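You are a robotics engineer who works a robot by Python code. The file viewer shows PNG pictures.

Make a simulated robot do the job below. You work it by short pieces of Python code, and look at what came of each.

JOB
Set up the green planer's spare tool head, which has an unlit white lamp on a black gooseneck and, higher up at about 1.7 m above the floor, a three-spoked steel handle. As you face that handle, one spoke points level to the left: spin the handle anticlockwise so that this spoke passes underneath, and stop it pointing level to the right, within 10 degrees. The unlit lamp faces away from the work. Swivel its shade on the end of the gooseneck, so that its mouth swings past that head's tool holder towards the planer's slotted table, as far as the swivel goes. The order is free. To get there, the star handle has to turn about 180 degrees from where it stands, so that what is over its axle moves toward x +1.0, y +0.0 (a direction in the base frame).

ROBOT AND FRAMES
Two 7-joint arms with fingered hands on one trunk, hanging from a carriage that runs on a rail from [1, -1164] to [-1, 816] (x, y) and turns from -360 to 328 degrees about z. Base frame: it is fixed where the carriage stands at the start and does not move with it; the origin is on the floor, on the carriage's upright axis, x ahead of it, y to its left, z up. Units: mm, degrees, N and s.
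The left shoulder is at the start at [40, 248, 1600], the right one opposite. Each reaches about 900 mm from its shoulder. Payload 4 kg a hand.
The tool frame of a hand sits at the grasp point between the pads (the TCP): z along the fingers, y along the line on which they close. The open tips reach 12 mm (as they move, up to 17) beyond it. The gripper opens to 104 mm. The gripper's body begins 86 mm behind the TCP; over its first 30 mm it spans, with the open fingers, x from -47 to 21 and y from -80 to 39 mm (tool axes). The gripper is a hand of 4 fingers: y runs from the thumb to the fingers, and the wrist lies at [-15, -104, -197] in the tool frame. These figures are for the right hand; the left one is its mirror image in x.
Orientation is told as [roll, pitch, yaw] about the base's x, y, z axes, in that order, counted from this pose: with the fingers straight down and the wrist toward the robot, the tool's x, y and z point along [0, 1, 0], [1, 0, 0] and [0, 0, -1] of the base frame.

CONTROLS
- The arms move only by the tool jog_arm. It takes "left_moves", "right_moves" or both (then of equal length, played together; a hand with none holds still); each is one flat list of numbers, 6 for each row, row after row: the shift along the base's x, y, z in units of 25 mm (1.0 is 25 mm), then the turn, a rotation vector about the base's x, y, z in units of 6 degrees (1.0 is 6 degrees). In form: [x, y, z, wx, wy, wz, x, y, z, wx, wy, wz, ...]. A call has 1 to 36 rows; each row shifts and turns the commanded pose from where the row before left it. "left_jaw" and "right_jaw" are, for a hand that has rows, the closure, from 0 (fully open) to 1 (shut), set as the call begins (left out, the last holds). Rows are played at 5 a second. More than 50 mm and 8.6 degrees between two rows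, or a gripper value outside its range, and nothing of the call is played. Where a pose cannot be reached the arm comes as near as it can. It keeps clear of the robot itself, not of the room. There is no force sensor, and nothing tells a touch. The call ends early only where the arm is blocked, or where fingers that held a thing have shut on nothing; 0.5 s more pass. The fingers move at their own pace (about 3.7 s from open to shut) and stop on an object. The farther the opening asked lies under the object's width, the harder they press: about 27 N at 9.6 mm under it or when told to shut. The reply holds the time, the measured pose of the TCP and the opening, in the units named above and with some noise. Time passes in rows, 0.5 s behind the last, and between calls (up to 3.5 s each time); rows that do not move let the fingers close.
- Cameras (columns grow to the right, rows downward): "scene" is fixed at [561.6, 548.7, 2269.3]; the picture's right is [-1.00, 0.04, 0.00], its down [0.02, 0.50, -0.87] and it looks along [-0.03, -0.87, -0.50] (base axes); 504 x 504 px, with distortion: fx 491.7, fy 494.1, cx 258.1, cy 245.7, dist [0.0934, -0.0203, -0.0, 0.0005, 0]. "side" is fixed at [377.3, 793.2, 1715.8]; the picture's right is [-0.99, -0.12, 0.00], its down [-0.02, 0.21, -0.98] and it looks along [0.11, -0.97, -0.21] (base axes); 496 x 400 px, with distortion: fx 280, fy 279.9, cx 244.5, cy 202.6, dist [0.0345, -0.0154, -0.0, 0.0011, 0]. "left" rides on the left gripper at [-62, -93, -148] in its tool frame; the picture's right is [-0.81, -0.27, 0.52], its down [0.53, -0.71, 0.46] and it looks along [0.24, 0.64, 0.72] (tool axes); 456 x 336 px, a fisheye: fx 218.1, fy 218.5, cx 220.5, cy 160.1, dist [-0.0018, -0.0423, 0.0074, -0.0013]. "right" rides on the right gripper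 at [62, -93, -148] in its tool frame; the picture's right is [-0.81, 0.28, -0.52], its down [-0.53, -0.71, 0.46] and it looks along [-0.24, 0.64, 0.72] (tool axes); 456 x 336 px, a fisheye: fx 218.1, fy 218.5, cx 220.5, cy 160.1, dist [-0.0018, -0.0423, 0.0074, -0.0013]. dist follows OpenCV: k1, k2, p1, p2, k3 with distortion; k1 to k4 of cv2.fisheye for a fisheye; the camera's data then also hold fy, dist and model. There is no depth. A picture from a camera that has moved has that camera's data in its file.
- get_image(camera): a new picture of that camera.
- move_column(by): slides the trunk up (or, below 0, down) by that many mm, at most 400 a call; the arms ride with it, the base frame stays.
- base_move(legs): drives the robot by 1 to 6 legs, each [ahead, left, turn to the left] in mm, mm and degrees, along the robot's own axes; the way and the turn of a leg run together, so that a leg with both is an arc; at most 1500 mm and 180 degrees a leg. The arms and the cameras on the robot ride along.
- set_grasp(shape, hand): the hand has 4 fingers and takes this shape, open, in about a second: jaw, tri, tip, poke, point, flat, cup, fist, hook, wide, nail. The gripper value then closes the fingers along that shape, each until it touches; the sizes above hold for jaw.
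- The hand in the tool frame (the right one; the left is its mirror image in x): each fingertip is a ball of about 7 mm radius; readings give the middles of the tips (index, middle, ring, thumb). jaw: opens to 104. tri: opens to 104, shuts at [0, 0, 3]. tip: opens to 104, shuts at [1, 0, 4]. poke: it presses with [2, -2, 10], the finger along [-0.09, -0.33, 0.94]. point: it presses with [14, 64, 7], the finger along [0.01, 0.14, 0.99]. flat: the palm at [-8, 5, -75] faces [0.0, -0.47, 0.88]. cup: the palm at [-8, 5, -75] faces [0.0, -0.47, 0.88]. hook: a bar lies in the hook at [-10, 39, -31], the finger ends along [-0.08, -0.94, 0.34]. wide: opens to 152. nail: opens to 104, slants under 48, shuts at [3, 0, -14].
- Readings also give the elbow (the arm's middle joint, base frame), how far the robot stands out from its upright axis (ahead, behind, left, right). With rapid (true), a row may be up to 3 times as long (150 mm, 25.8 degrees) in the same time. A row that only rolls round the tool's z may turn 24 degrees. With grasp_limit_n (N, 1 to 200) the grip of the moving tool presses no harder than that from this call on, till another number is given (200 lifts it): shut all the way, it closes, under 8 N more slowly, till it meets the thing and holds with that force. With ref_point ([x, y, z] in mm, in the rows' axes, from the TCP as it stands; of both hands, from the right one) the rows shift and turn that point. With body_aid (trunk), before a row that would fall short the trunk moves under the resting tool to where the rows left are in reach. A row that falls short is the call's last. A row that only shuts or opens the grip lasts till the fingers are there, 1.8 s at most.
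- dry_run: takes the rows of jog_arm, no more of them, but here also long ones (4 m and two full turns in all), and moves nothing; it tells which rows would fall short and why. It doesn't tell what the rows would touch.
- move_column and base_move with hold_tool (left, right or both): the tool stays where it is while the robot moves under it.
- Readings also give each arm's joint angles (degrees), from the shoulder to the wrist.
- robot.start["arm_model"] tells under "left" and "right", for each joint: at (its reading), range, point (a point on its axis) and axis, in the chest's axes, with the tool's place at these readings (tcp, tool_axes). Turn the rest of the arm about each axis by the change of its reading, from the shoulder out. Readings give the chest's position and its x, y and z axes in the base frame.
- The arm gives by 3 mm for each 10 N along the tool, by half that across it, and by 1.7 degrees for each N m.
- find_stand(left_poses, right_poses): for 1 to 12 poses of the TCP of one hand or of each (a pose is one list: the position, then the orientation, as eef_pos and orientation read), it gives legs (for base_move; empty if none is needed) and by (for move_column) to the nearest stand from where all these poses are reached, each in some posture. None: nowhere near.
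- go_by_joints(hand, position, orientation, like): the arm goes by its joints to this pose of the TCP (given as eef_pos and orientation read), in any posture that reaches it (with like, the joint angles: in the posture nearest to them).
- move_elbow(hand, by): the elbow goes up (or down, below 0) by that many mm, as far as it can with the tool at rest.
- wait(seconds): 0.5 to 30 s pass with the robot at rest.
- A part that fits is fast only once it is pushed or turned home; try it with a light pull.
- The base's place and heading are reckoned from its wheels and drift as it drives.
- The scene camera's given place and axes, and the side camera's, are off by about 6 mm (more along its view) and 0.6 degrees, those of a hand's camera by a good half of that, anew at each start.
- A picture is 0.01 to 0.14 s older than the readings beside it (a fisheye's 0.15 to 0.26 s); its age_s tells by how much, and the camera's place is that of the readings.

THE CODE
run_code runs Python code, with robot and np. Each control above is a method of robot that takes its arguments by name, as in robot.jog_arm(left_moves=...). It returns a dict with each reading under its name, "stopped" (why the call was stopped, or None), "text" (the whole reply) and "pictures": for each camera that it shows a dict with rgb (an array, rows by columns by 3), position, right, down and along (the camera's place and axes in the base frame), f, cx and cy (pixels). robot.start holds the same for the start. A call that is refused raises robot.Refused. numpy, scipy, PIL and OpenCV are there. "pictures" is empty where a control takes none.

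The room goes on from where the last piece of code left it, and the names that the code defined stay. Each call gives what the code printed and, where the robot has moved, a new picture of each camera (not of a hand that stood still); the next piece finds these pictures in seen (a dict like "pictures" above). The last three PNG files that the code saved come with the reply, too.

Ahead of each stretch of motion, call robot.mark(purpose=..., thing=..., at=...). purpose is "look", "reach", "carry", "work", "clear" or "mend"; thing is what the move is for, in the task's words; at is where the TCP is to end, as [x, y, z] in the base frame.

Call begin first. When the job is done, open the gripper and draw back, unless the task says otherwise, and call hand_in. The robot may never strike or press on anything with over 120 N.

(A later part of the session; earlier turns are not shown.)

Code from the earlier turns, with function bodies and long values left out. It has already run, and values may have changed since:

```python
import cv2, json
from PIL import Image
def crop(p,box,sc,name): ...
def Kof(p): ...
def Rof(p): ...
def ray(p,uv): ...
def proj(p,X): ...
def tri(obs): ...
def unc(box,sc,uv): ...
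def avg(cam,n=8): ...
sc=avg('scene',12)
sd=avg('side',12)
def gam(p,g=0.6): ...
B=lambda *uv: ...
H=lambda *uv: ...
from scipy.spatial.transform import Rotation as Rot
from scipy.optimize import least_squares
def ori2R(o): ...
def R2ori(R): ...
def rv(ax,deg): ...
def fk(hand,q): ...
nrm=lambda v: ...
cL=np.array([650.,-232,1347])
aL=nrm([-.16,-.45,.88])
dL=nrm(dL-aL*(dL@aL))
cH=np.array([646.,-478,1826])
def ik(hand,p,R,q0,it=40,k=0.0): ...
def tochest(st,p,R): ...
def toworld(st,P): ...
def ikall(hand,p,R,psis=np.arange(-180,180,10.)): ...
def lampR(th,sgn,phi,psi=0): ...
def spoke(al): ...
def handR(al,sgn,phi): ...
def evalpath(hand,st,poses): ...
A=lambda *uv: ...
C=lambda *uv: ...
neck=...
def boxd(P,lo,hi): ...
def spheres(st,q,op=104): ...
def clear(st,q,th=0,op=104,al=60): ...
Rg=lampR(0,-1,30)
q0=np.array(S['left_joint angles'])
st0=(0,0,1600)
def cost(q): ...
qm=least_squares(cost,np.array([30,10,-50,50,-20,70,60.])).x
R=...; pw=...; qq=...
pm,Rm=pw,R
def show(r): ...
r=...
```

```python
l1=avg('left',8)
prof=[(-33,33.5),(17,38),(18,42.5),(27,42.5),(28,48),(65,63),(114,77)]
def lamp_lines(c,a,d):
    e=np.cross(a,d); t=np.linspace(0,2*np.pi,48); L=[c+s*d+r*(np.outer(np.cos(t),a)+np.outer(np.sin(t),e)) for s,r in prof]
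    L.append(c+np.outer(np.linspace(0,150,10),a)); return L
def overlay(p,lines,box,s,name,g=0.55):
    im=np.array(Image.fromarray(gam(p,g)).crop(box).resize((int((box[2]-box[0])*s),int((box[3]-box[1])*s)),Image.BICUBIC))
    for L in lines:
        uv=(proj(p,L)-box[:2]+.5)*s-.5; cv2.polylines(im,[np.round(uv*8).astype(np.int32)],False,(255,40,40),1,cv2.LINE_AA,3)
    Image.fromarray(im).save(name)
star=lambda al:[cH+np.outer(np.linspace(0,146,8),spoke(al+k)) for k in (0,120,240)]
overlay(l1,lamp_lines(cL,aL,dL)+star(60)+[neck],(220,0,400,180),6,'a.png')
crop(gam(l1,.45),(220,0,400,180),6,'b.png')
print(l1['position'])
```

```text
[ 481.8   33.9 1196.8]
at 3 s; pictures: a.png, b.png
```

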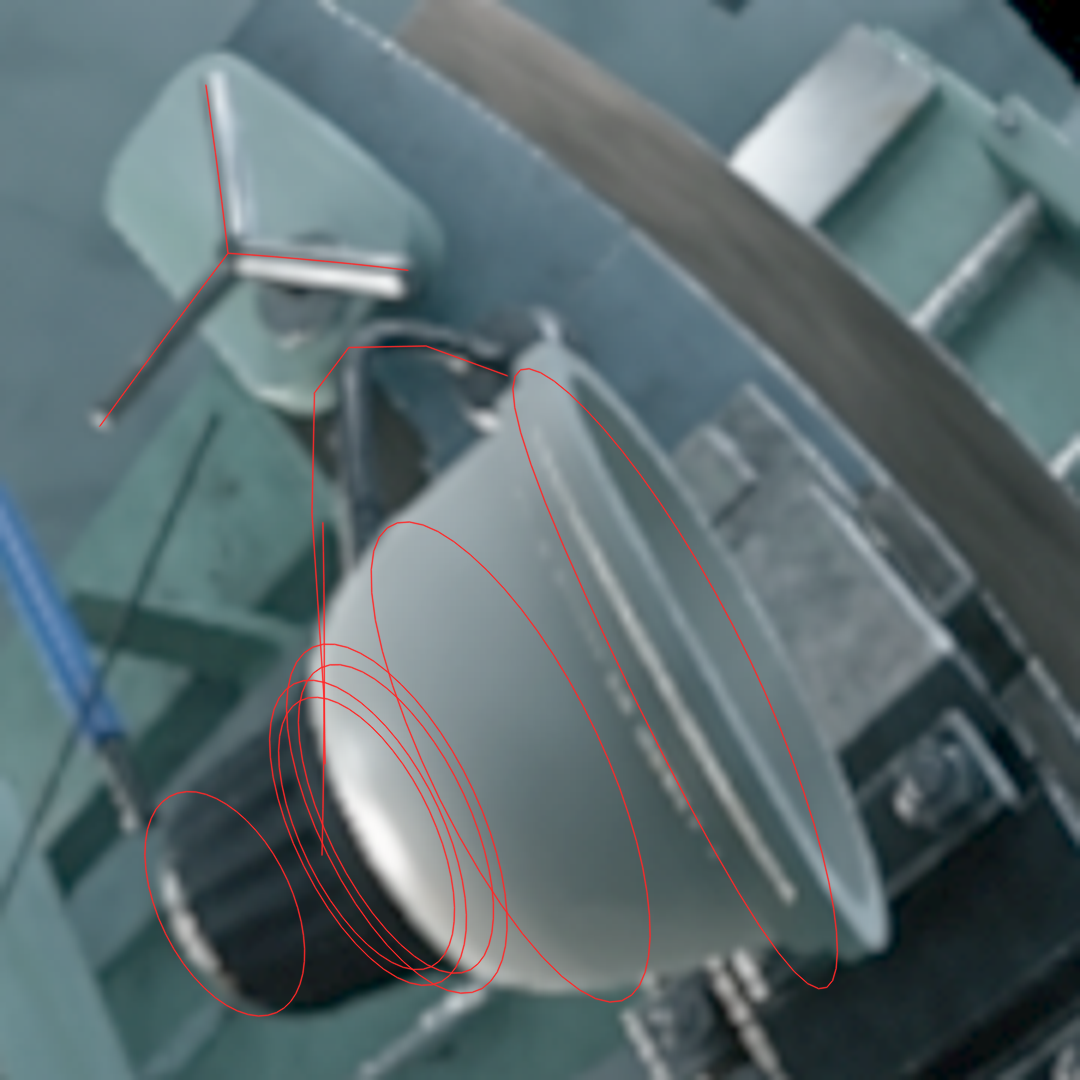

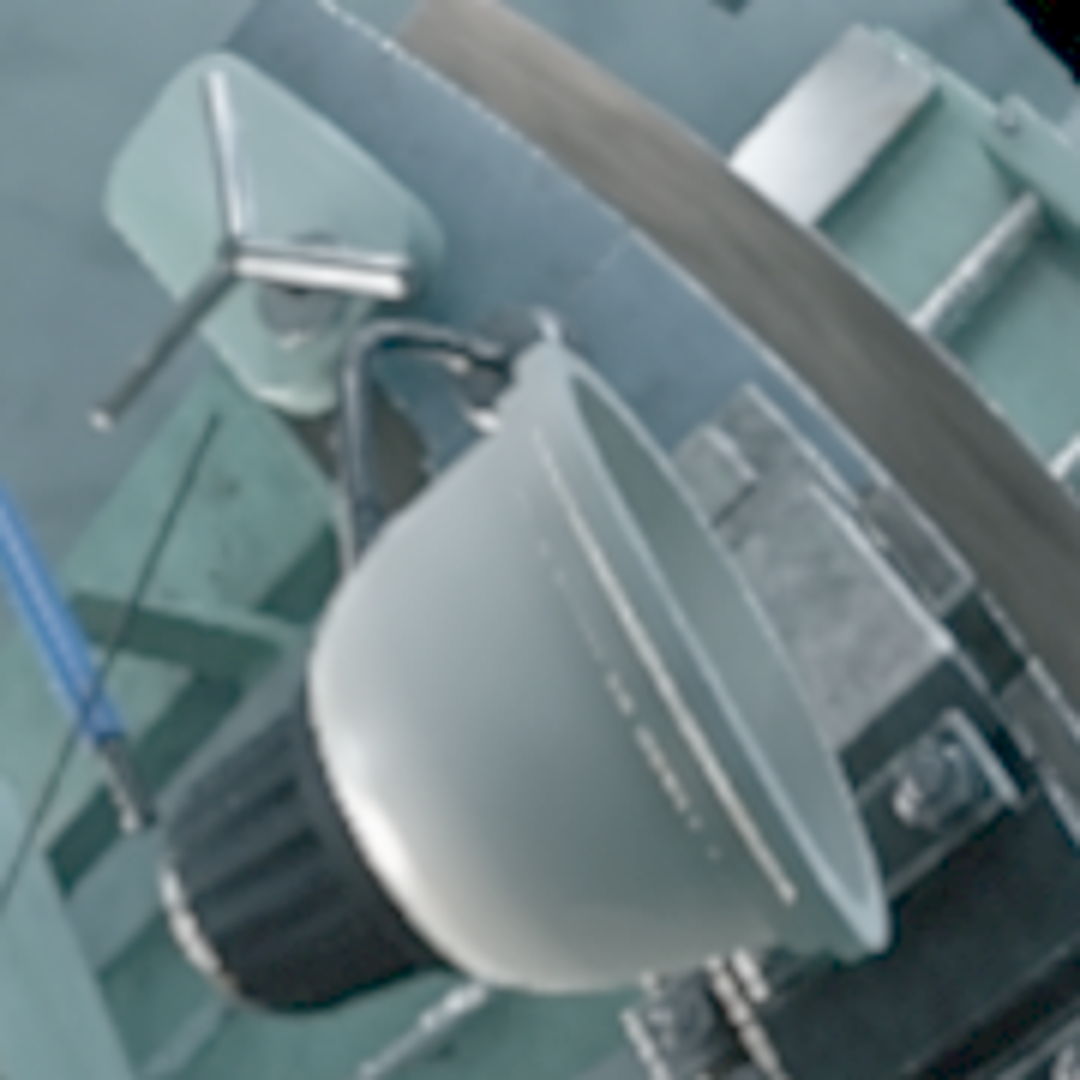

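```python
robot.mark(purpose='reach',thing='shade of the unlit white lamp',at=cL.tolist())
r=robot.base_move(legs=[[0,-120,-52]],hold_tool='left'); print(r['text'])
```

```text
t: 11.2
left_eef_pos: [624.1, -71.0, 1250.2]
left_orientation: [-20.6, -76.3, -39.3]
left_grip_width: 103.7
left_shape: jaw
left_fingertips: [[-6.4, 57.8, 3.0], [11.3, 59.3, 3.6], [28.3, 60.5, -0.1], [0.2, -59.5, 1.8]]
left_joint angles: [-41.9, 29.8, 22.2, 90.4, 13.5, 58.5, 33.1]
left_elbow: [255.9, 253.3, 1373.8]
right_eef_pos: [-172.6, -619.8, 979.5]
right_orientation: [0.0, 0.0, -51.8]
right_grip_width: 103.8
right_shape: jaw
right_fingertips: [[5.7, 58.7, 2.2], [-10.5, 59.3, 4.8], [-28.4, 58.1, -0.5], [-0.2, -58.6, 1.9]]
right_joint angles: [-37.3, 51.7, -7.8, 95.3, 17.3, -15.6, 35.3]
right_elbow: [-431.7, -365.1, 1419.9]
trunk travel left (down, up): [-723.0, 40.0]
robot x, y, heading: [-2.5, -102.4, -52.0]
stands out: [389.0, 193.0, 603.0, 575.0]
chest position: [0.3, -104.0, 1600.9]
chest axes: [[0.6161, -0.7877, -0.0002], [0.7877, 0.6161, 0.0], [0.0001, -0.0001, 1.0]]
at 11 s; pictures: scene, right, side
```

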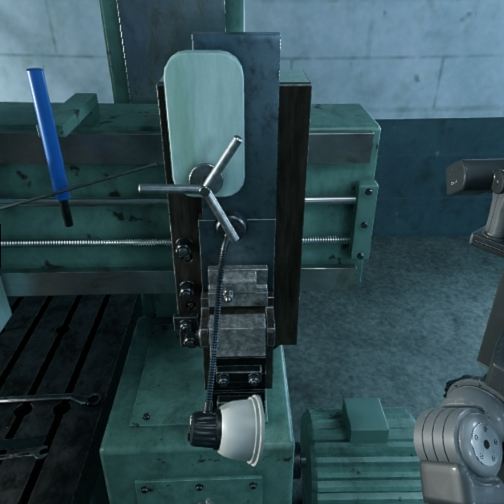

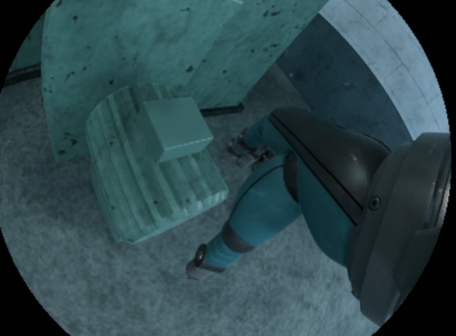

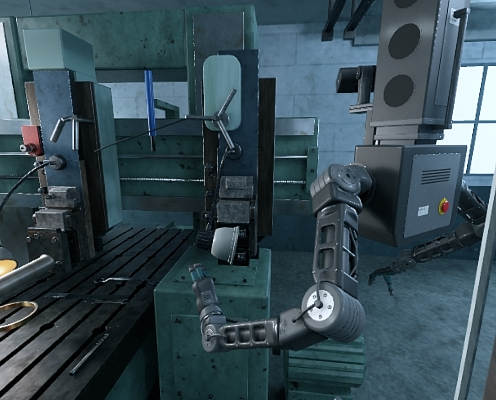

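```python
r=robot.move_column(by=-220,hold_tool='left'); show(r)
l2=avg('left',8)
overlay(l2,lamp_lines(cL,aL,dL)+star(60)+[neck],(220,0,400,180),6,'a.png')
crop(gam(l2,.45),(220,0,400,180),6,'b.png')
```

```text
{'stopped': None, 't': 15.1, 'left_eef_pos': [624.1, -71.9, 1249.6], 'left_orientation': [-20.4, -76.4, -39.5], 'left_grip_width': 103.7, 'left_fingertips': [[-6.4, 57.8, 3.0], [11.3, 59.3, 3.6], [28.3, 60.5, -0.1], [0.2, -59.5, 1.8]], 'left_joint angles': [-60.8, 30.8, 49.8, 124.0, 22.3, 34.7, 42.6], 'left_elbow': [231.4, 309.2, 1233.1], 'right_eef_pos': [-171.9, -619.4, 761.1], 'robot x, y, heading': [-2.5, -102.5, -52.0], 'chest position': [0.6, -103.7, 1380.2]}
at 15 s; pictures: scene, right, side, a.png, b.png
```

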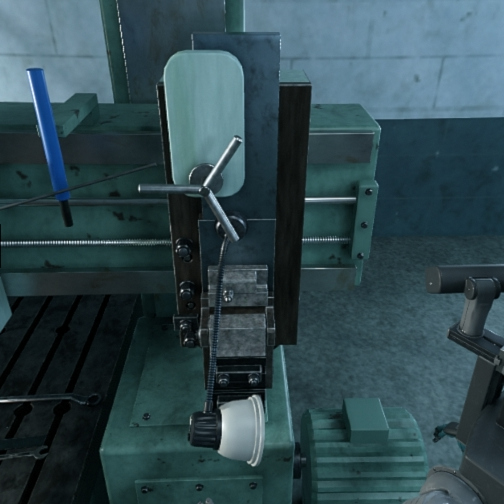

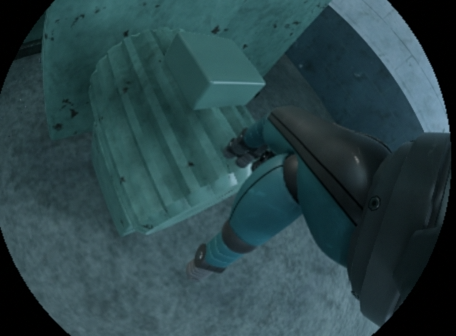

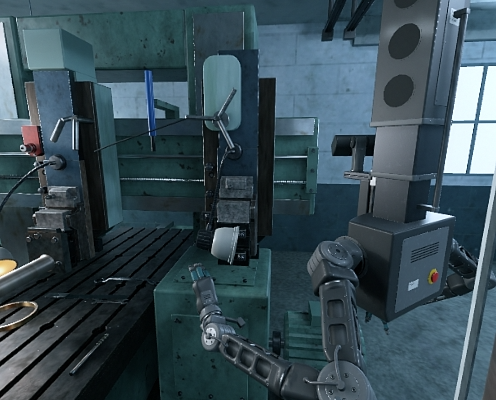

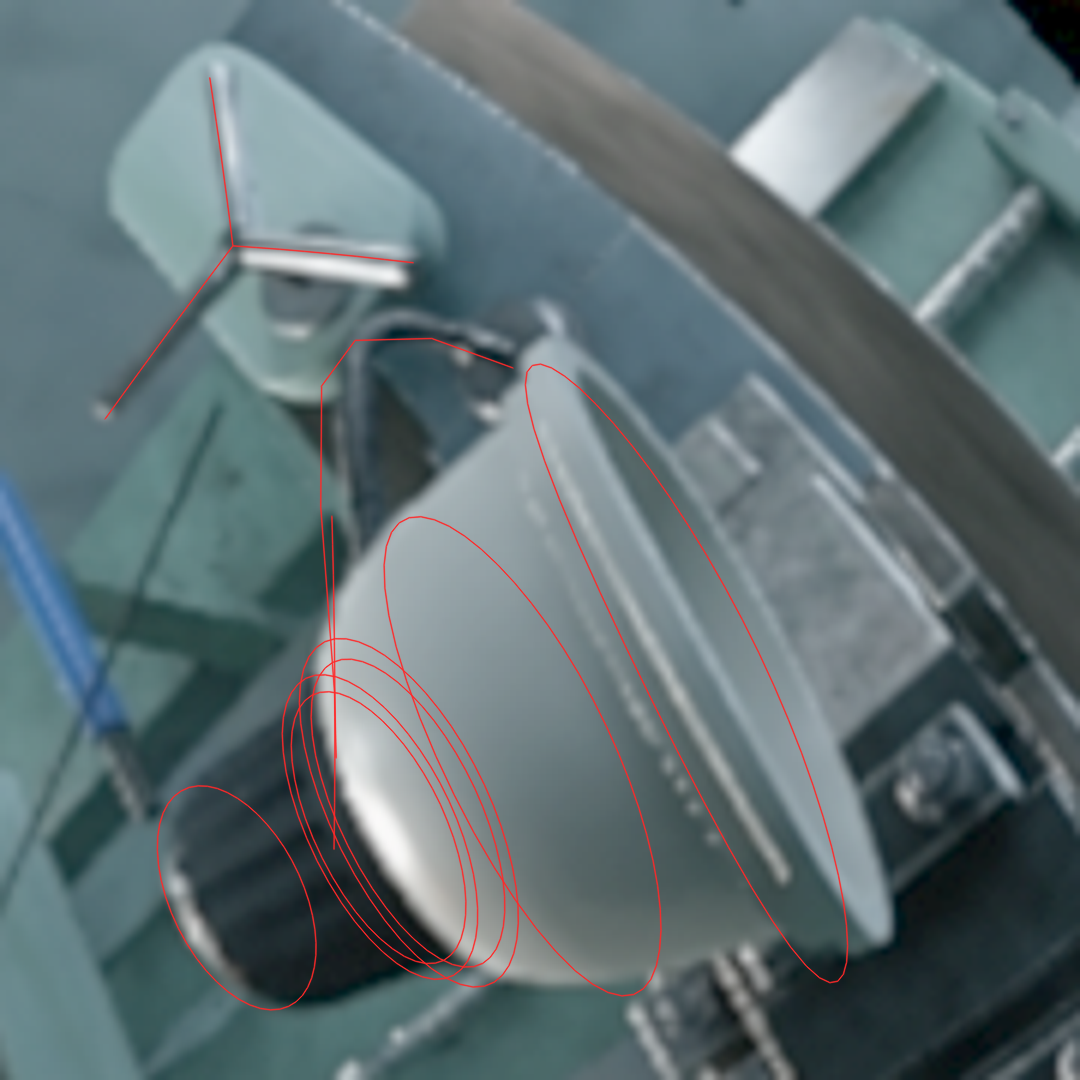

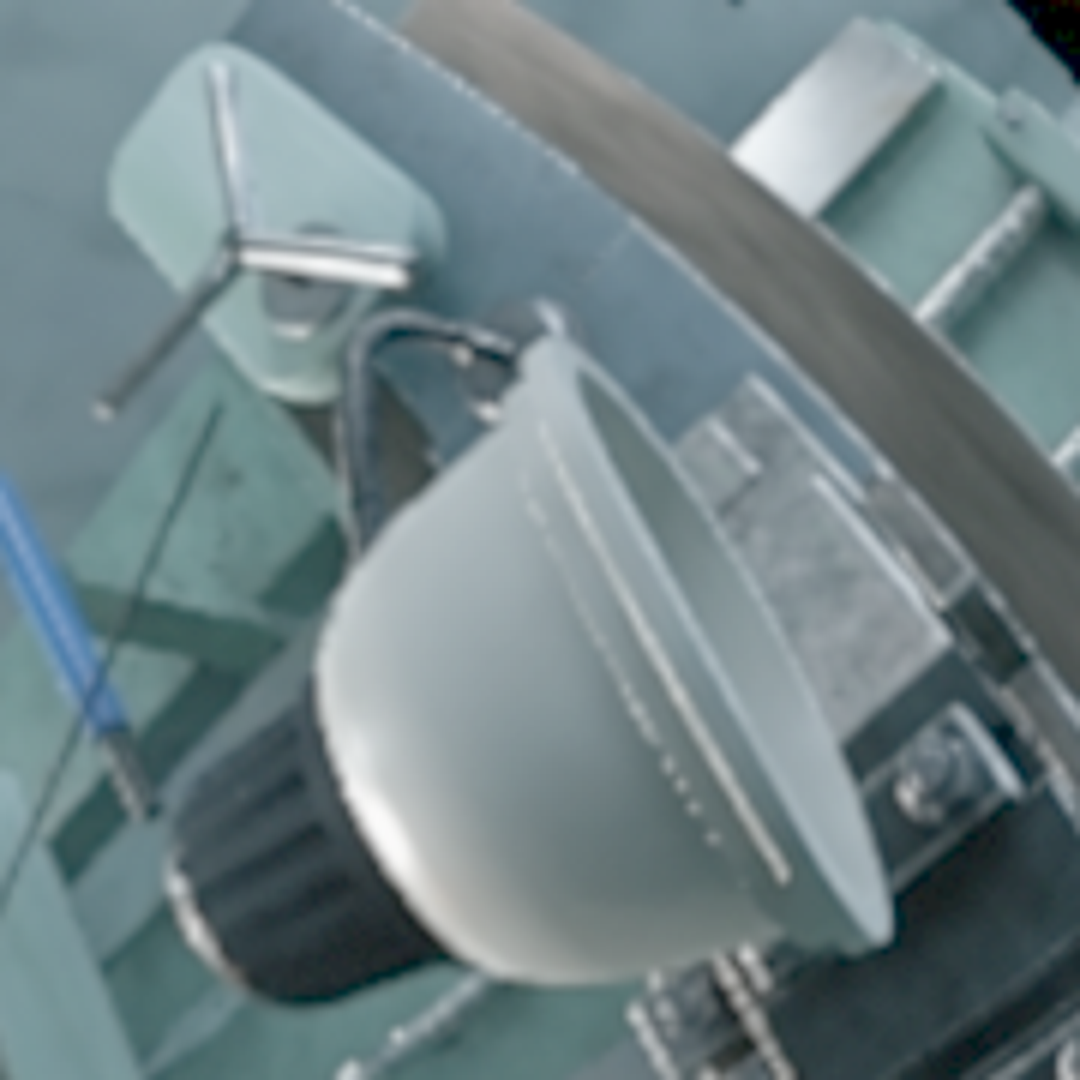

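```python
def meas(r): return np.array(r['left_eef_pos'],float),ori2R(r['left_orientation'])
def rows_of(start,poses):
    out=[];p,R=start
    for p2,R2 in poses:
        out+=list((p2-p)/25)+list(np.degrees(Rot.from_matrix(R2@R.T).as_rotvec())/6); p,R=p2,R2
    return [round(float(x),4) for x in out]
def ease(n,ramp=2):
    w=np.minimum(1,np.minimum(np.arange(1,n+1),np.arange(n,0,-1))/(ramp+1)); return np.cumsum(w)/w.sum()
def line(a,b,n,ramp=2):
    w=Rot.from_matrix(b[1]@a[1].T).as_rotvec()
    return [(a[0]+(b[0]-a[0])*t,Rot.from_rotvec(w*t).as_matrix()@a[1]) for t in ease(n,ramp)]
def rowmax(rows):
    a=np.array(rows).reshape(-1,6); return (np.linalg.norm(a[:,:3],axis=1).max()*25).round(1),(np.linalg.norm(a[:,3:],axis=1).max()*6).round(1)
cur=meas(r); st=(-103.7,-52,1380)
cL=np.array([648.,-232,1349]); Rg=lampR(0,-1,28)
pre=(cL-70*Rg[:,2]+5*Rg[:,0],Rg)
path=line(cur,pre,10); rows=rows_of(cur,path); print(rowmax(rows))
qq=np.array(r['left_joint angles'])
full=path+line(pre,(cL,Rg),2,0)+[(cL,lampR(t,-1,28)) for t in range(10,201,10)]
for i,(p,R) in enumerate(full):
    qq,e=ik('left',*tochest(st,p,R),qq)
    if i%3==0: print(i,qq.round(),clear(st,qq,max(0,(i-11)*10),104 if i<12 else 72))
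print(robot.dry_run(left_moves=rows_of(cur,full))['text'])
```

```text
(np.float64(15.4), np.float64(7.4))
0 [-59.  31.  49. 123.  22.  37.  42.] {'cab': 421, 'head': 297, 'lamp': 91, 'neck': 155, 'star': 534}
3 [-43.  38.  37. 110.  23.  54.  41.] {'cab': 390, 'head': 267, 'lamp': 70, 'neck': 129, 'star': 505}
6 [-19.  43.  21.  93.  23.  75.  41.] {'cab': 365, 'head': 212, 'lamp': 51, 'neck': 104, 'star': 479}
9 [ 1. 43.  9. 79. 21. 89. 44.] {'cab': 341, 'head': 176, 'lamp': 40, 'neck': 88, 'star': 464}
12 [ 8. 40.  6. 83. 16. 81. 33.] {'cab': 300, 'head': 129, 'lamp': -2, 'neck': 22, 'star': 399}
15 [ 7. 35. 12. 85.  6. 81.  8.] {'cab': 279, 'head': 138, 'lamp': -2, 'neck': 22, 'star': 396}
18 [  7.  30.  17.  87.  -5.  80. -16.] {'cab': 273, 'head': 145, 'lamp': -2, 'neck': 22, 'star': 394}
21 [  8.  24.  22.  89. -16.  78. -40.] {'cab': 284, 'head': 126, 'lamp': -2, 'neck': 20, 'star': 391}
24 [ 10.  18.  26.  90. -26.  76. -64.] {'cab': 308, 'head': 105, 'lamp': -2, 'neck': 18, 'star': 389}
27 [ 13.  12.  30.  89. -35.  75. -89.] {'cab': 311, 'head': 96, 'lamp': -2, 'neck': 16, 'star': 389}
30 [  17.    6.   35.   88.  -42.   74. -115.] {'cab': 305, 'head': 91, 'lamp': -2, 'neck': 14, 'star': 390}
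every row is in reach
left fingertips at the last pose, as now bent (base frame): [[674.0, -283.0, 1361.0], [660.0, -290.0, 1356.0], [647.0, -298.0, 1347.0], [625.0, -178.0, 1343.0]]
at 15 s; pictures: scene, side
```

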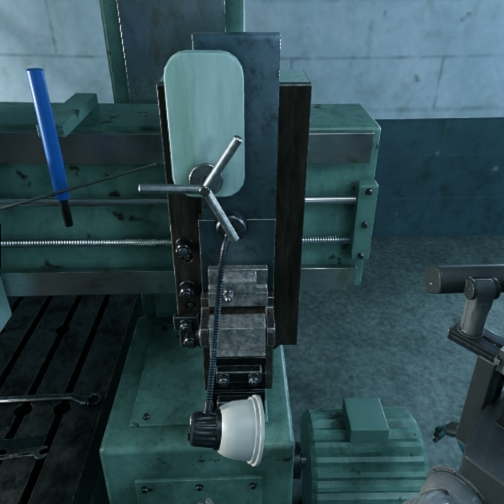

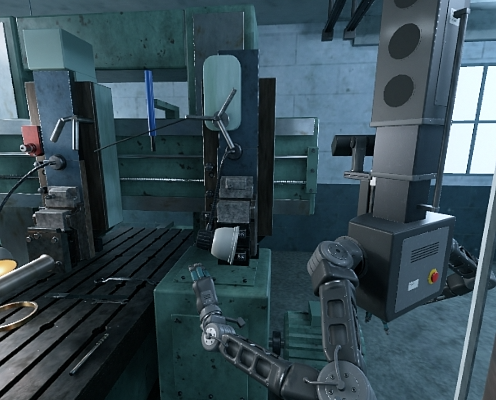

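```python
robot.mark(purpose='reach',thing='shade of the unlit white lamp',at=cL.tolist())
r=robot.jog_arm(left_moves=rows); show(r); cmd=pre
l3=avg('left',8)
overlay(l3,lamp_lines(cL,aL,dL)+star(60)+[neck],(140,40,420,320),4,'a.png')
crop(gam(l3,.45),(140,40,420,320),4,'b.png')
```

```text
{'stopped': None, 't': 17.6, 'left_eef_pos': [655.8, -174.5, 1310.8], 'left_orientation': [158.3, -51.4, 113.7], 'left_grip_width': 103.7, 'left_fingertips': [[-6.4, 57.8, 3.0], [11.3, 59.3, 3.6], [28.3, 60.5, -0.1], [0.2, -59.5, 1.8]], 'left_joint angles': [1.6, 39.9, 11.8, 79.4, 17.4, 87.7, 46.1], 'left_elbow': [411.3, 119.6, 1135.3], 'right_eef_pos': [-172.0, -619.6, 761.0], 'robot x, y, heading': [-2.5, -102.5, -52.0], 'chest position': [0.2, -104.3, 1380.2]}
at 18 s; pictures: scene, left, side, a.png, b.png
```

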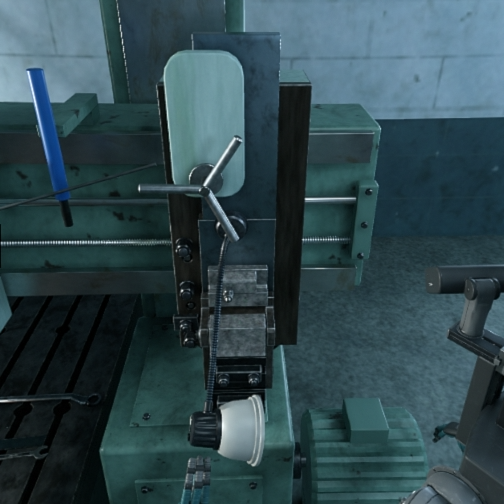

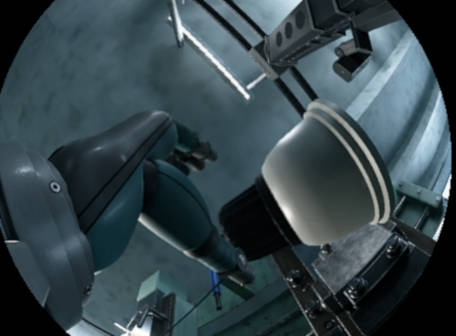

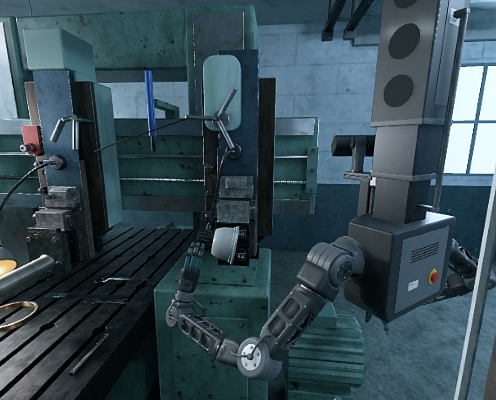

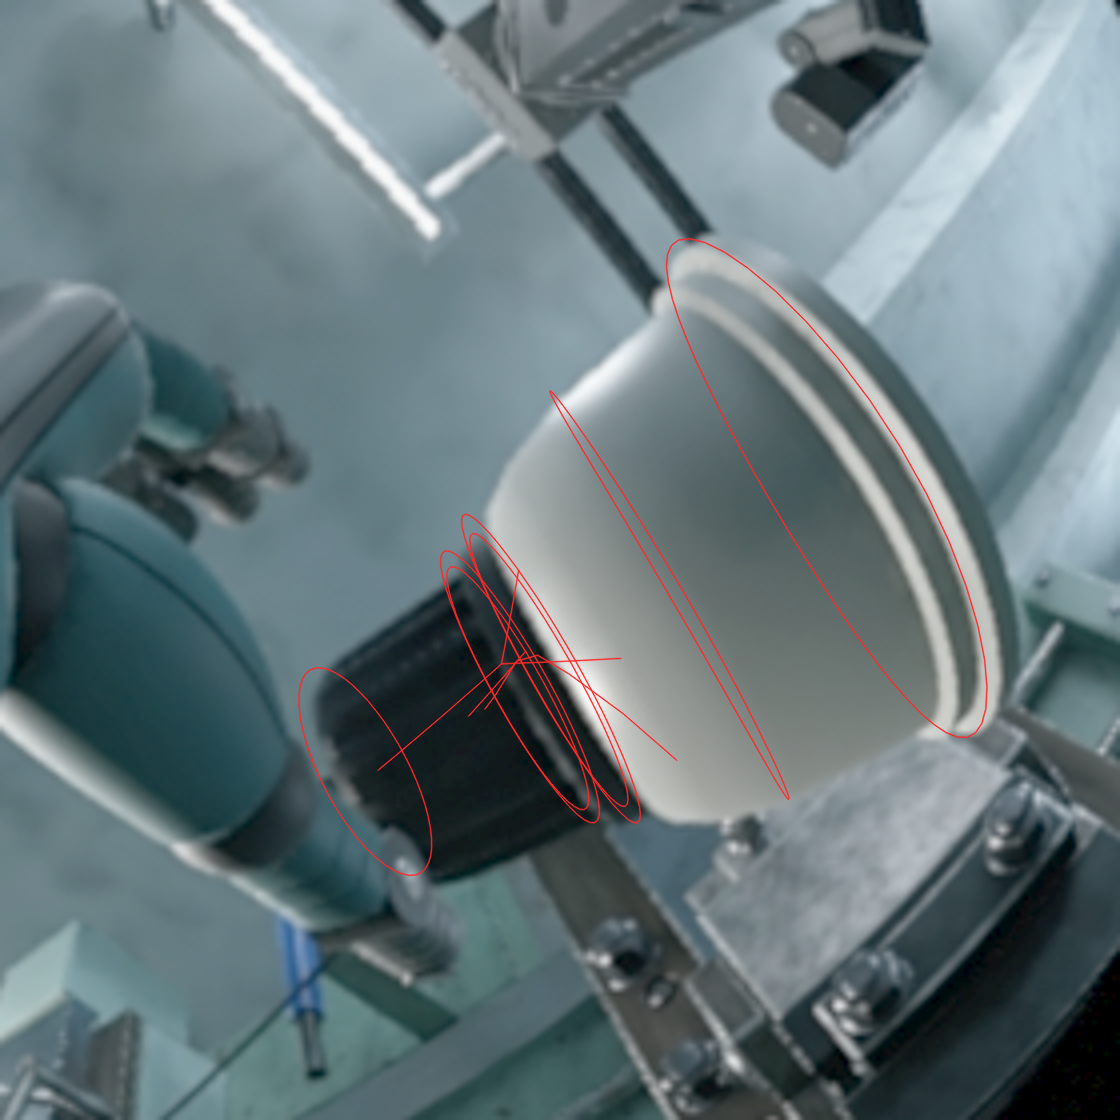

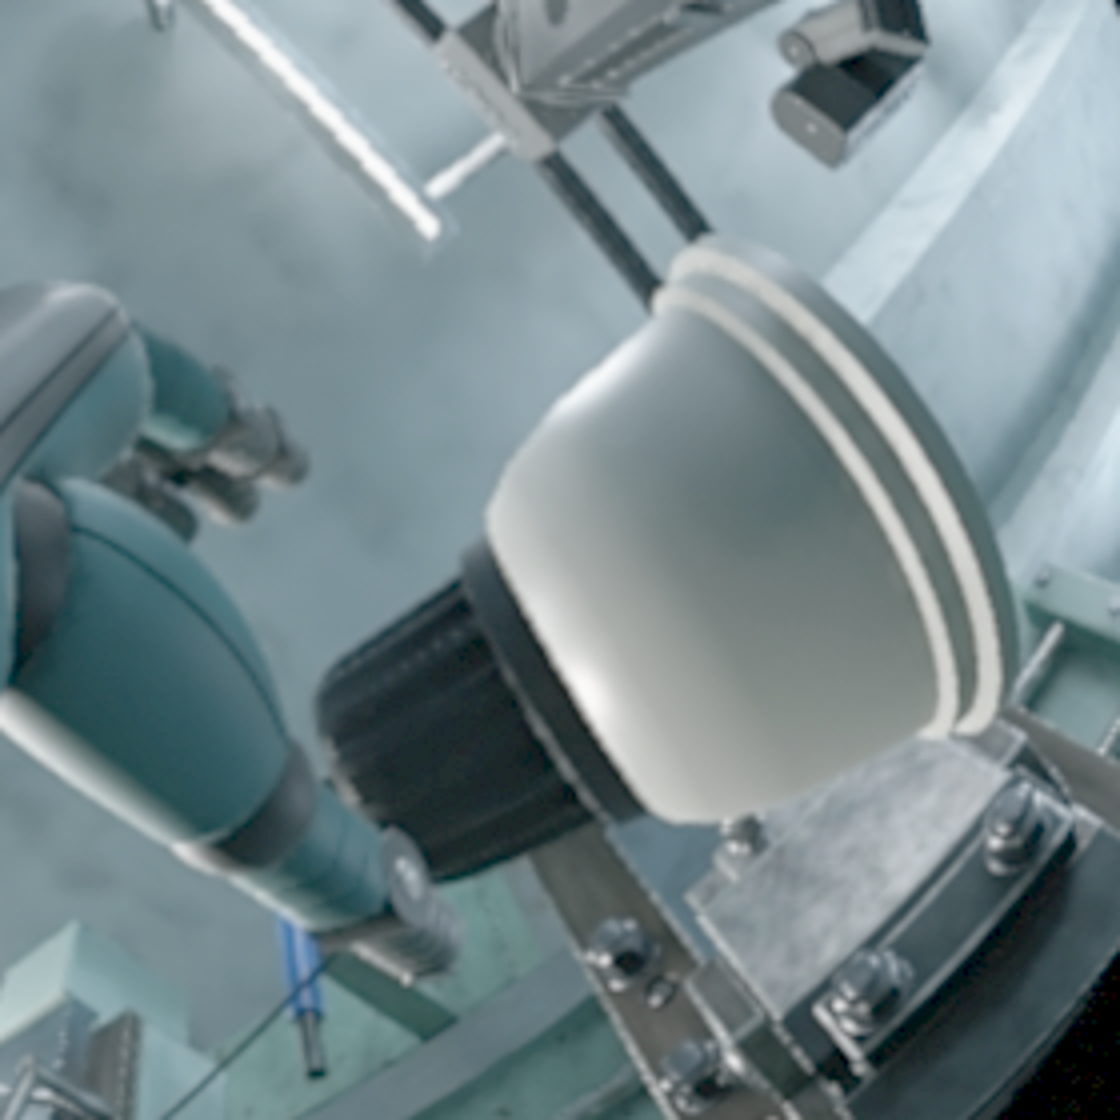

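```python
U=lambda box,s,L:[unc(box,s,u) for u in L]
sil={'l3':U((140,40),4,[(318,700),(335,668),(400,620),(458,580),(465,555),(487,535),(488,512),(510,463),(555,405),(610,357),(650,315),(655,292),(680,252),(715,234),(770,250),(825,283),(900,358),(960,455),(1000,550),(1018,640),(1008,700),(985,730),(900,745),(830,780),(760,810),(700,822),(655,820),(612,825),(530,852),(450,880)]),
'l2':U((220,0),6,[(560,338),(525,365),(505,410),(440,472),(370,540),(330,605),(316,660),(300,705),(240,750),(175,815),(167,860),(195,940),(250,995),(310,1003),(380,980),(520,982),(600,982),(700,958),(830,950),(880,945),(893,910),(870,820),(820,700),(750,570),(680,460),(610,372)]),
'sc':U((175,380),11,[(205,360),(290,345),(455,312),(488,292),(560,252),(660,224),(790,207),(815,185),(860,160),(915,160),(950,205),(980,340),(992,520),(980,720),(945,880),(890,950),(850,952),(800,915),(780,893),(660,880),(560,850),(472,797),(440,770),(400,745),(290,733),(190,720),(162,670),(160,570)]),
'sd':U((180,200),12,[(235,352),(300,358),(432,347),(520,326),(630,328),(700,310),(714,322),(700,470),(668,630),(635,765),(610,778),(560,738),(470,708),(400,672),(372,635),(330,598),(260,586),(198,562),(195,480),(212,390)])}
nk={'sc':U((90,250),4.4,[(585,10),(575,110),(566,220),(556,330),(547,440),(537,550)])+U((175,380),11,[(395,20),(384,150)]),
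'sd':U((140,130),4.4,[(383,102),(365,135),(352,190),(340,260)])+U((180,200),12,[(422,30),(398,150),(375,260)]),
'l2':U((220,0),6,[(500,355),(450,330),(400,323),(365,350),(355,420),(360,490),(366,535)])}
fer={'sc':U((175,380),11,[(374,240),(363,350)]),'sd':U((180,200),12,[(367,286),(350,361)])}
a6=lambda *u:unc((120,110),6,u);c5=lambda *u:unc((150,60),5,u);b4=lambda *u:unc((90,250),4.4,u);c4=lambda *u:unc((140,130),4.4,u);h2=lambda *u:unc((220,0),6,u);h3=lambda *u:unc((140,40),4,u)
feat={'hub':{'sc':a6(506,490),'sd':c5(334,291),'l2':h2(234,243)},'left':{'sc':a6(112,470),'sd':c5(178,285),'l2':h2(102,412)},'up':{'sc':a6(712,168),'sd':c5(424,145),'l2':h2(216,66)},'low':{'sc':a6(695,782),'sd':c5(413,443),'l2':h2(412,270)},
'blockTL':{'sc':b4(524,348),'sd':c4(340,322),'l3':h3(686,897)},'blockTR':{'sc':b4(773,342),'sd':c4(481,323),'l2':h2(817,477)},'blockBR':{'sc':b4(772,467),'sd':c4(479,408),'l2':h2(950,640),'l3':h3(1010,768)},
'nutR':{'sc':b4(722,584),'sd':c4(446,458),'l2':h2(915,785),'l3':h3(1017,817)},'nutL':{'sc':b4(587,588),'l3':h3(862,988)}}
cams={'sc':sc,'sd':sd,'l2':l2,'l3':l3}; grp={'sc':0,'sd':1,'l2':2,'l3':2}
def crays(k,uvs): return np.array([ray(cams[k],u)[1] for u in uvs])@Rof(cams[k]).T
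def wr(k,D,x):
    e=x[6*grp[k]:6*grp[k]+6]; R=Rof(cams[k]); return cams[k]['position']+e[3:]@R, Rot.from_rotvec(np.radians(e[:3])).apply(D)@R
silD={k:crays(k,v) for k,v in sil.items()};nkD={k:crays(k,v) for k,v in nk.items()};ferD={k:crays(k,v) for k,v in fer.items()}
featD={n:{k:crays(k,[u]) for k,u in f.items()} for n,f in feat.items()}
prof0=np.array([(-37,0),(-37,27),(-30,34),(19,38),(20,42),(29,42),(30,47),(45,57),(70,65),(104,69),(105,72),(111,73),(113,77),(122,77),(122,0.)])
def sdist(s,r,pr):
    P=np.stack([s,r],-1)[...,None,:];a=pr[:-1];b=pr[1:]-a
    t=np.clip(((P-a)*b).sum(-1)/(b*b).sum(-1),0,1); d=np.linalg.norm(P-a-t[...,None]*b,axis=-1).min(-1)
    ins=(s>pr[0,0])&(s<pr[-1,0])&(r<np.interp(s,np.maximum.accumulate(pr[1:-1,0]),pr[1:-1,1])); return np.where(ins,-d,d)
def unpack(x):
    c=cL+x[18:21]; R=Rot.from_rotvec(np.radians(x[21:24])).as_matrix(); a=R@aL; d=R@dL
    pr=prof0.copy(); pr[1:-1]+=x[24:50].reshape(-1,2); pr[0,0]=pr[1,0];pr[-1,0]=pr[-2,0]
    B0=np.array([591,-576,1681.])+x[50:53];B1=np.array([605,-400,1690.])+x[53:56];B3=c+a*(63+x[57]);B2=B3+a*(150+x[56])
    t=np.linspace(0,1,60)[:,None]; return c,a,d,pr,(1-t)**3*B0+3*t*(1-t)**2*B1+3*t*t*(1-t)*B2+t**3*B3
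def featpts(x):
    out={};res=[]
    for n,f in featD.items():
        rs=[(k,)+wr(k,D,x) for k,D in f.items()];Ms=[(np.eye(3)-np.outer(d[0],d[0]))/sig[k] for k,o,d in rs]
        X=np.linalg.lstsq(np.vstack(Ms),np.concatenate([M@o for M,(k,o,d) in zip(Ms,rs)]),rcond=None)[0]; out[n]=X
        res+=[M@(X-o)/1.8 for M,(k,o,d) in zip(Ms,rs)]
    return out,np.concatenate(res)
sig={'sc':1.,'sd':1.5,'l2':.9,'l3':.6}
def resid(x):
    c,a,d,pr,bz=unpack(x); out=[]
    for k,D in silD.items():
        o,D=wr(k,D,x); P=o+D[:,None]*(np.linalg.norm(cL+40*dL-cams[k]['position'])+np.arange(-100,100,2.))[None,:,None]-c
        s=P@d; rr=np.linalg.norm(P-s[...,None]*d,axis=-1); out.append(sdist(s,rr,pr).min(1)/sig[k])
    for k,D in nkD.items():
        o,D=wr(k,D,x)
        for v in D:
            Q=(bz-o)-np.outer((bz-o)@v,v); b=np.diff(Q,axis=0); t=np.clip(-(Q[:-1]*b).sum(1)/(b*b).sum(1),0,1); E=Q[:-1]+t[:,None]*b; out.append(E[np.argmin((E*E).sum(1))]/sig[k]/1.3)
    for k,D in ferD.items():
        o,D=wr(k,D,x)
        for v,h in zip(D,(63+x[57],37+x[58])): out.append(np.cross(c+a*h-o,v)/sig[k])
    out.append(featpts(x)[1])
    out.append(x[:18]/np.array([.4]*3+[4,4,7]+[.4]*3+[4,4,7]+[.25]*3+[2,2,3])); out.append(x[24:50]/2.5); out.append(x[50:59]/np.array([8,8,8,80,80,80,80,5,3]))
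    return np.concatenate(out)
sol=least_squares(resid,np.zeros(59),loss='soft_l1',x_scale=1.,diff_step=None,max_nfev=40); x=sol.x
cF,aF,dF,prF,bz=unpack(x); sd_=np.sqrt(np.diag(np.linalg.inv(sol.jac.T@sol.jac)))
print(sol.cost,cF.round(1),aF.round(3),dF.round(3),sd_[18:24].round(1)); print(x[:18].reshape(3,6).round(2)); print(prF.round().tolist()); print(bz[::6].round().tolist())
print({k:v.round(1).tolist() for k,v in featpts(x)[0].items()})
def corr(p,g,x=x):
    e=x[6*g:6*g+6];R=Rof(p);q=dict(p);q['position']=p['position']+e[3:]@R;R2=Rot.from_rotvec(np.radians(e[:3])).as_matrix().T@R;q['right'],q['down'],q['along']=R2;return q
p,R=meas(r); tips=p+np.array(r['left_fingertips'])@R.T
s3=avg('scene',4); t=np.linspace(0,2*np.pi,20)
overlay(corr(s3,0),[T+7*(np.outer(np.cos(t),sc['right'])+np.outer(np.sin(t),sc['down'])) for T in tips],(160,400,264,504),10,'a.png')
```

```text
61.28942584492522 [ 641.6 -233.2 1347.9] [-0.1   -0.578  0.81 ] [-0.975 -0.107 -0.197] [1.8 1.5 1.3 0.9 0.3 0.3]
[[ 0.06  0.31 -0.23  2.64 -0.65 -1.05]
 [ 0.04  0.24  0.13  1.43  0.08  4.23]
 [ 0.09  0.26  0.26 -0.55 -3.32  2.85]]
[[-35.0, 0.0], [-35.0, 27.0], [-35.0, 34.0], [19.0, 38.0], [16.0, 43.0], [29.0, 43.0], [27.0, 48.0], [45.0, 58.0], [70.0, 63.0], [104.0, 68.0], [101.0, 73.0], [111.0, 73.0], [110.0, 77.0], [118.0, 76.0], [118.0, 0.0]]
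[[588.0, -577.0, 1694.0], [592.0, -529.0, 1693.0], [597.0, -488.0, 1681.0], [602.0, -452.0, 1660.0], [607.0, -420.0, 1631.0], [612.0, -391.0, 1596.0], [617.0, -365.0, 1557.0], [622.0, -340.0, 1515.0], [627.0, -316.0, 1472.0], [632.0, -290.0, 1430.0]]
{'hub': [639.9, -478.9, 1824.6], 'left': [785.0, -480.6, 1832.2], 'up': [559.6, -476.9, 1946.4], 'low': [572.2, -480.1, 1696.7], 'blockTL': [642.9, -454.0, 1450.9], 'blockTR': [496.4, -465.4, 1444.7], 'blockBR': [496.1, -456.4, 1355.4], 'nutR': [529.7, -409.1, 1308.8], 'nutL': [611.0, -409.2, 1306.9]}
at 18 s; pictures: a.png
```

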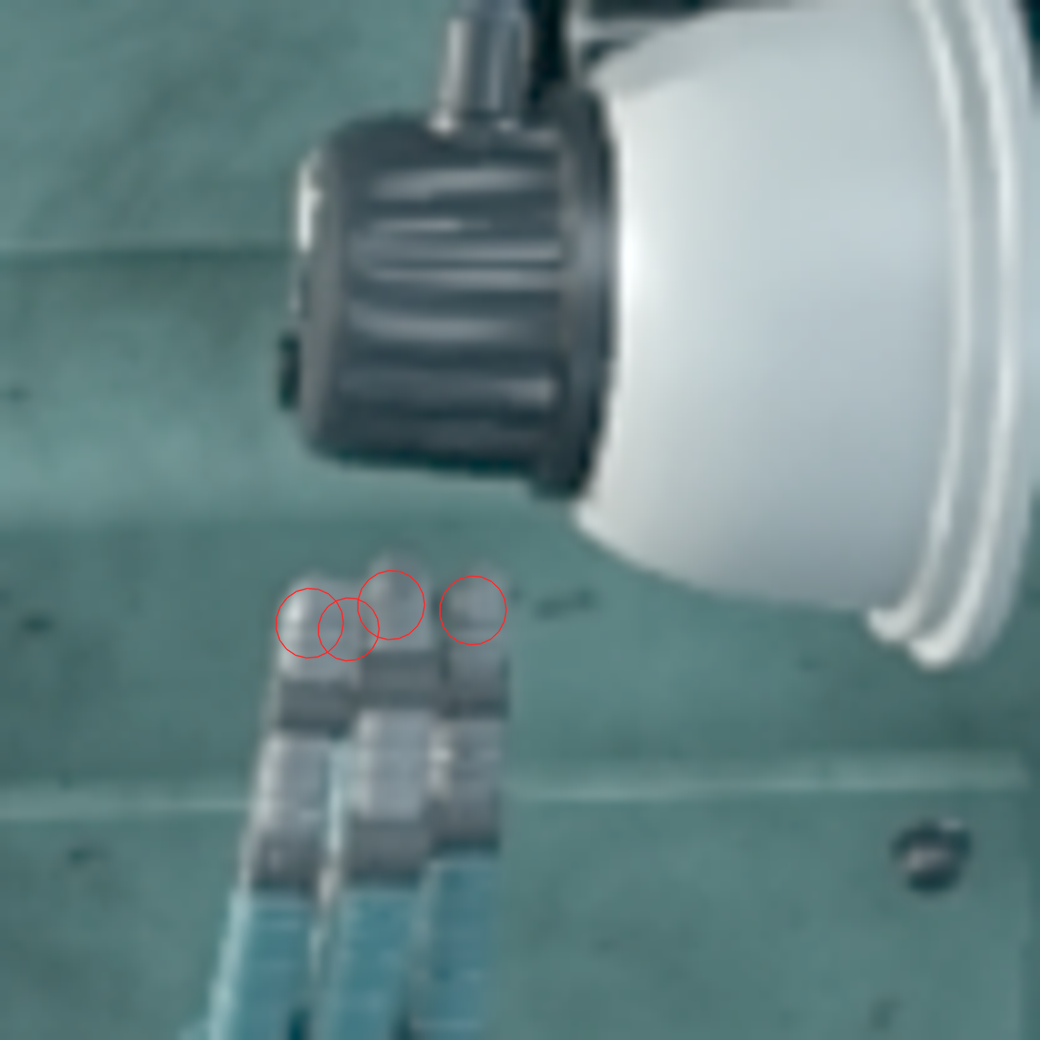

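```python
cL=cF.copy(); dL=dF.copy(); aL=nrm([-.102,-.57,.815]); aL=nrm(aL-dL*(aL@dL)); FP=featpts(x)[0]
Rg=lampR(0,-1,25); G=(cL-1*Rg[:,0]+1*Rg[:,2],Rg)
cur=meas(r); path=line(cur,G,6,1)
# take up the sideways offset early, so that the last part runs along the fingers
z=Rg[:,2]; off=(cur[0]-G[0])-z*((cur[0]-G[0])@z); ts=ease(6,1)
path=[(p-off*(1-t)+off*(1-t)**2,R) for (p,R),t in zip(path,ts)]
robot.mark(purpose='reach',thing='shade of the unlit white lamp',at=G[0].tolist())
r=robot.jog_arm(left_moves=rows_of(cur,path),left_jaw=0.04); show(r)
free=meas(r); print(free[0]-G[0])
r=robot.jog_arm(left_moves=[0]*6,left_jaw=0.42,grasp_limit_n=22); show(r); cmd=free
l4=avg('left',6); s4=avg('scene',6)
overlay(corr(l4,2),lamp_lines(cL,aL,dL),(100,10,400,310),3.6,'a.png',.45)
overlay(corr(s4,0),lamp_lines(cL,aL,dL),(160,380,284,504),8,'b.png')
```

```text
{'stopped': None, 't': 19.0, 'left_eef_pos': [641.2, -234.3, 1344.9], 'left_orientation': [159.1, -56.8, 113.6], 'left_grip_width': 96.2, 'left_fingertips': [[-6.3, 57.1, 3.0], [11.0, 56.6, 4.0], [26.7, 58.6, 0.1], [-0.9, -58.4, 1.7]], 'left_joint angles': [3.1, 40.1, 9.0, 88.4, 16.2, 73.3, 42.9], 'left_elbow': [418.4, 116.7, 1136.5], 'right_eef_pos': [-171.9, -619.7, 760.9], 'robot x, y, heading': [-2.5, -102.5, -52.0], 'chest position': [0.3, -104.4, 1380.2]}
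[ 0.56062434 -0.09400957 -3.26223964]
{'stopped': None, 't': 20.3, 'left_eef_pos': [641.8, -233.6, 1346.7], 'left_orientation': [159.2, -56.7, 113.6], 'left_grip_width': 84.2, 'left_fingertips': [[-5.4, 45.4, 3.9], [11.1, 44.1, 4.1], [28.1, 40.7, -0.3], [-0.1, -44.1, 4.7]], 'left_joint angles': [3.2, 40.1, 9.1, 88.4, 16.2, 73.5, 42.8], 'left_elbow': [412.7, 115.9, 1136.6], 'right_eef_pos': [-171.7, -619.4, 760.9], 'robot x, y, heading': [-2.5, -102.4, -52.0], 'chest position': [0.4, -104.2, 1380.2]}
at 20 s; pictures: scene, left, side, a.png, b.png
```

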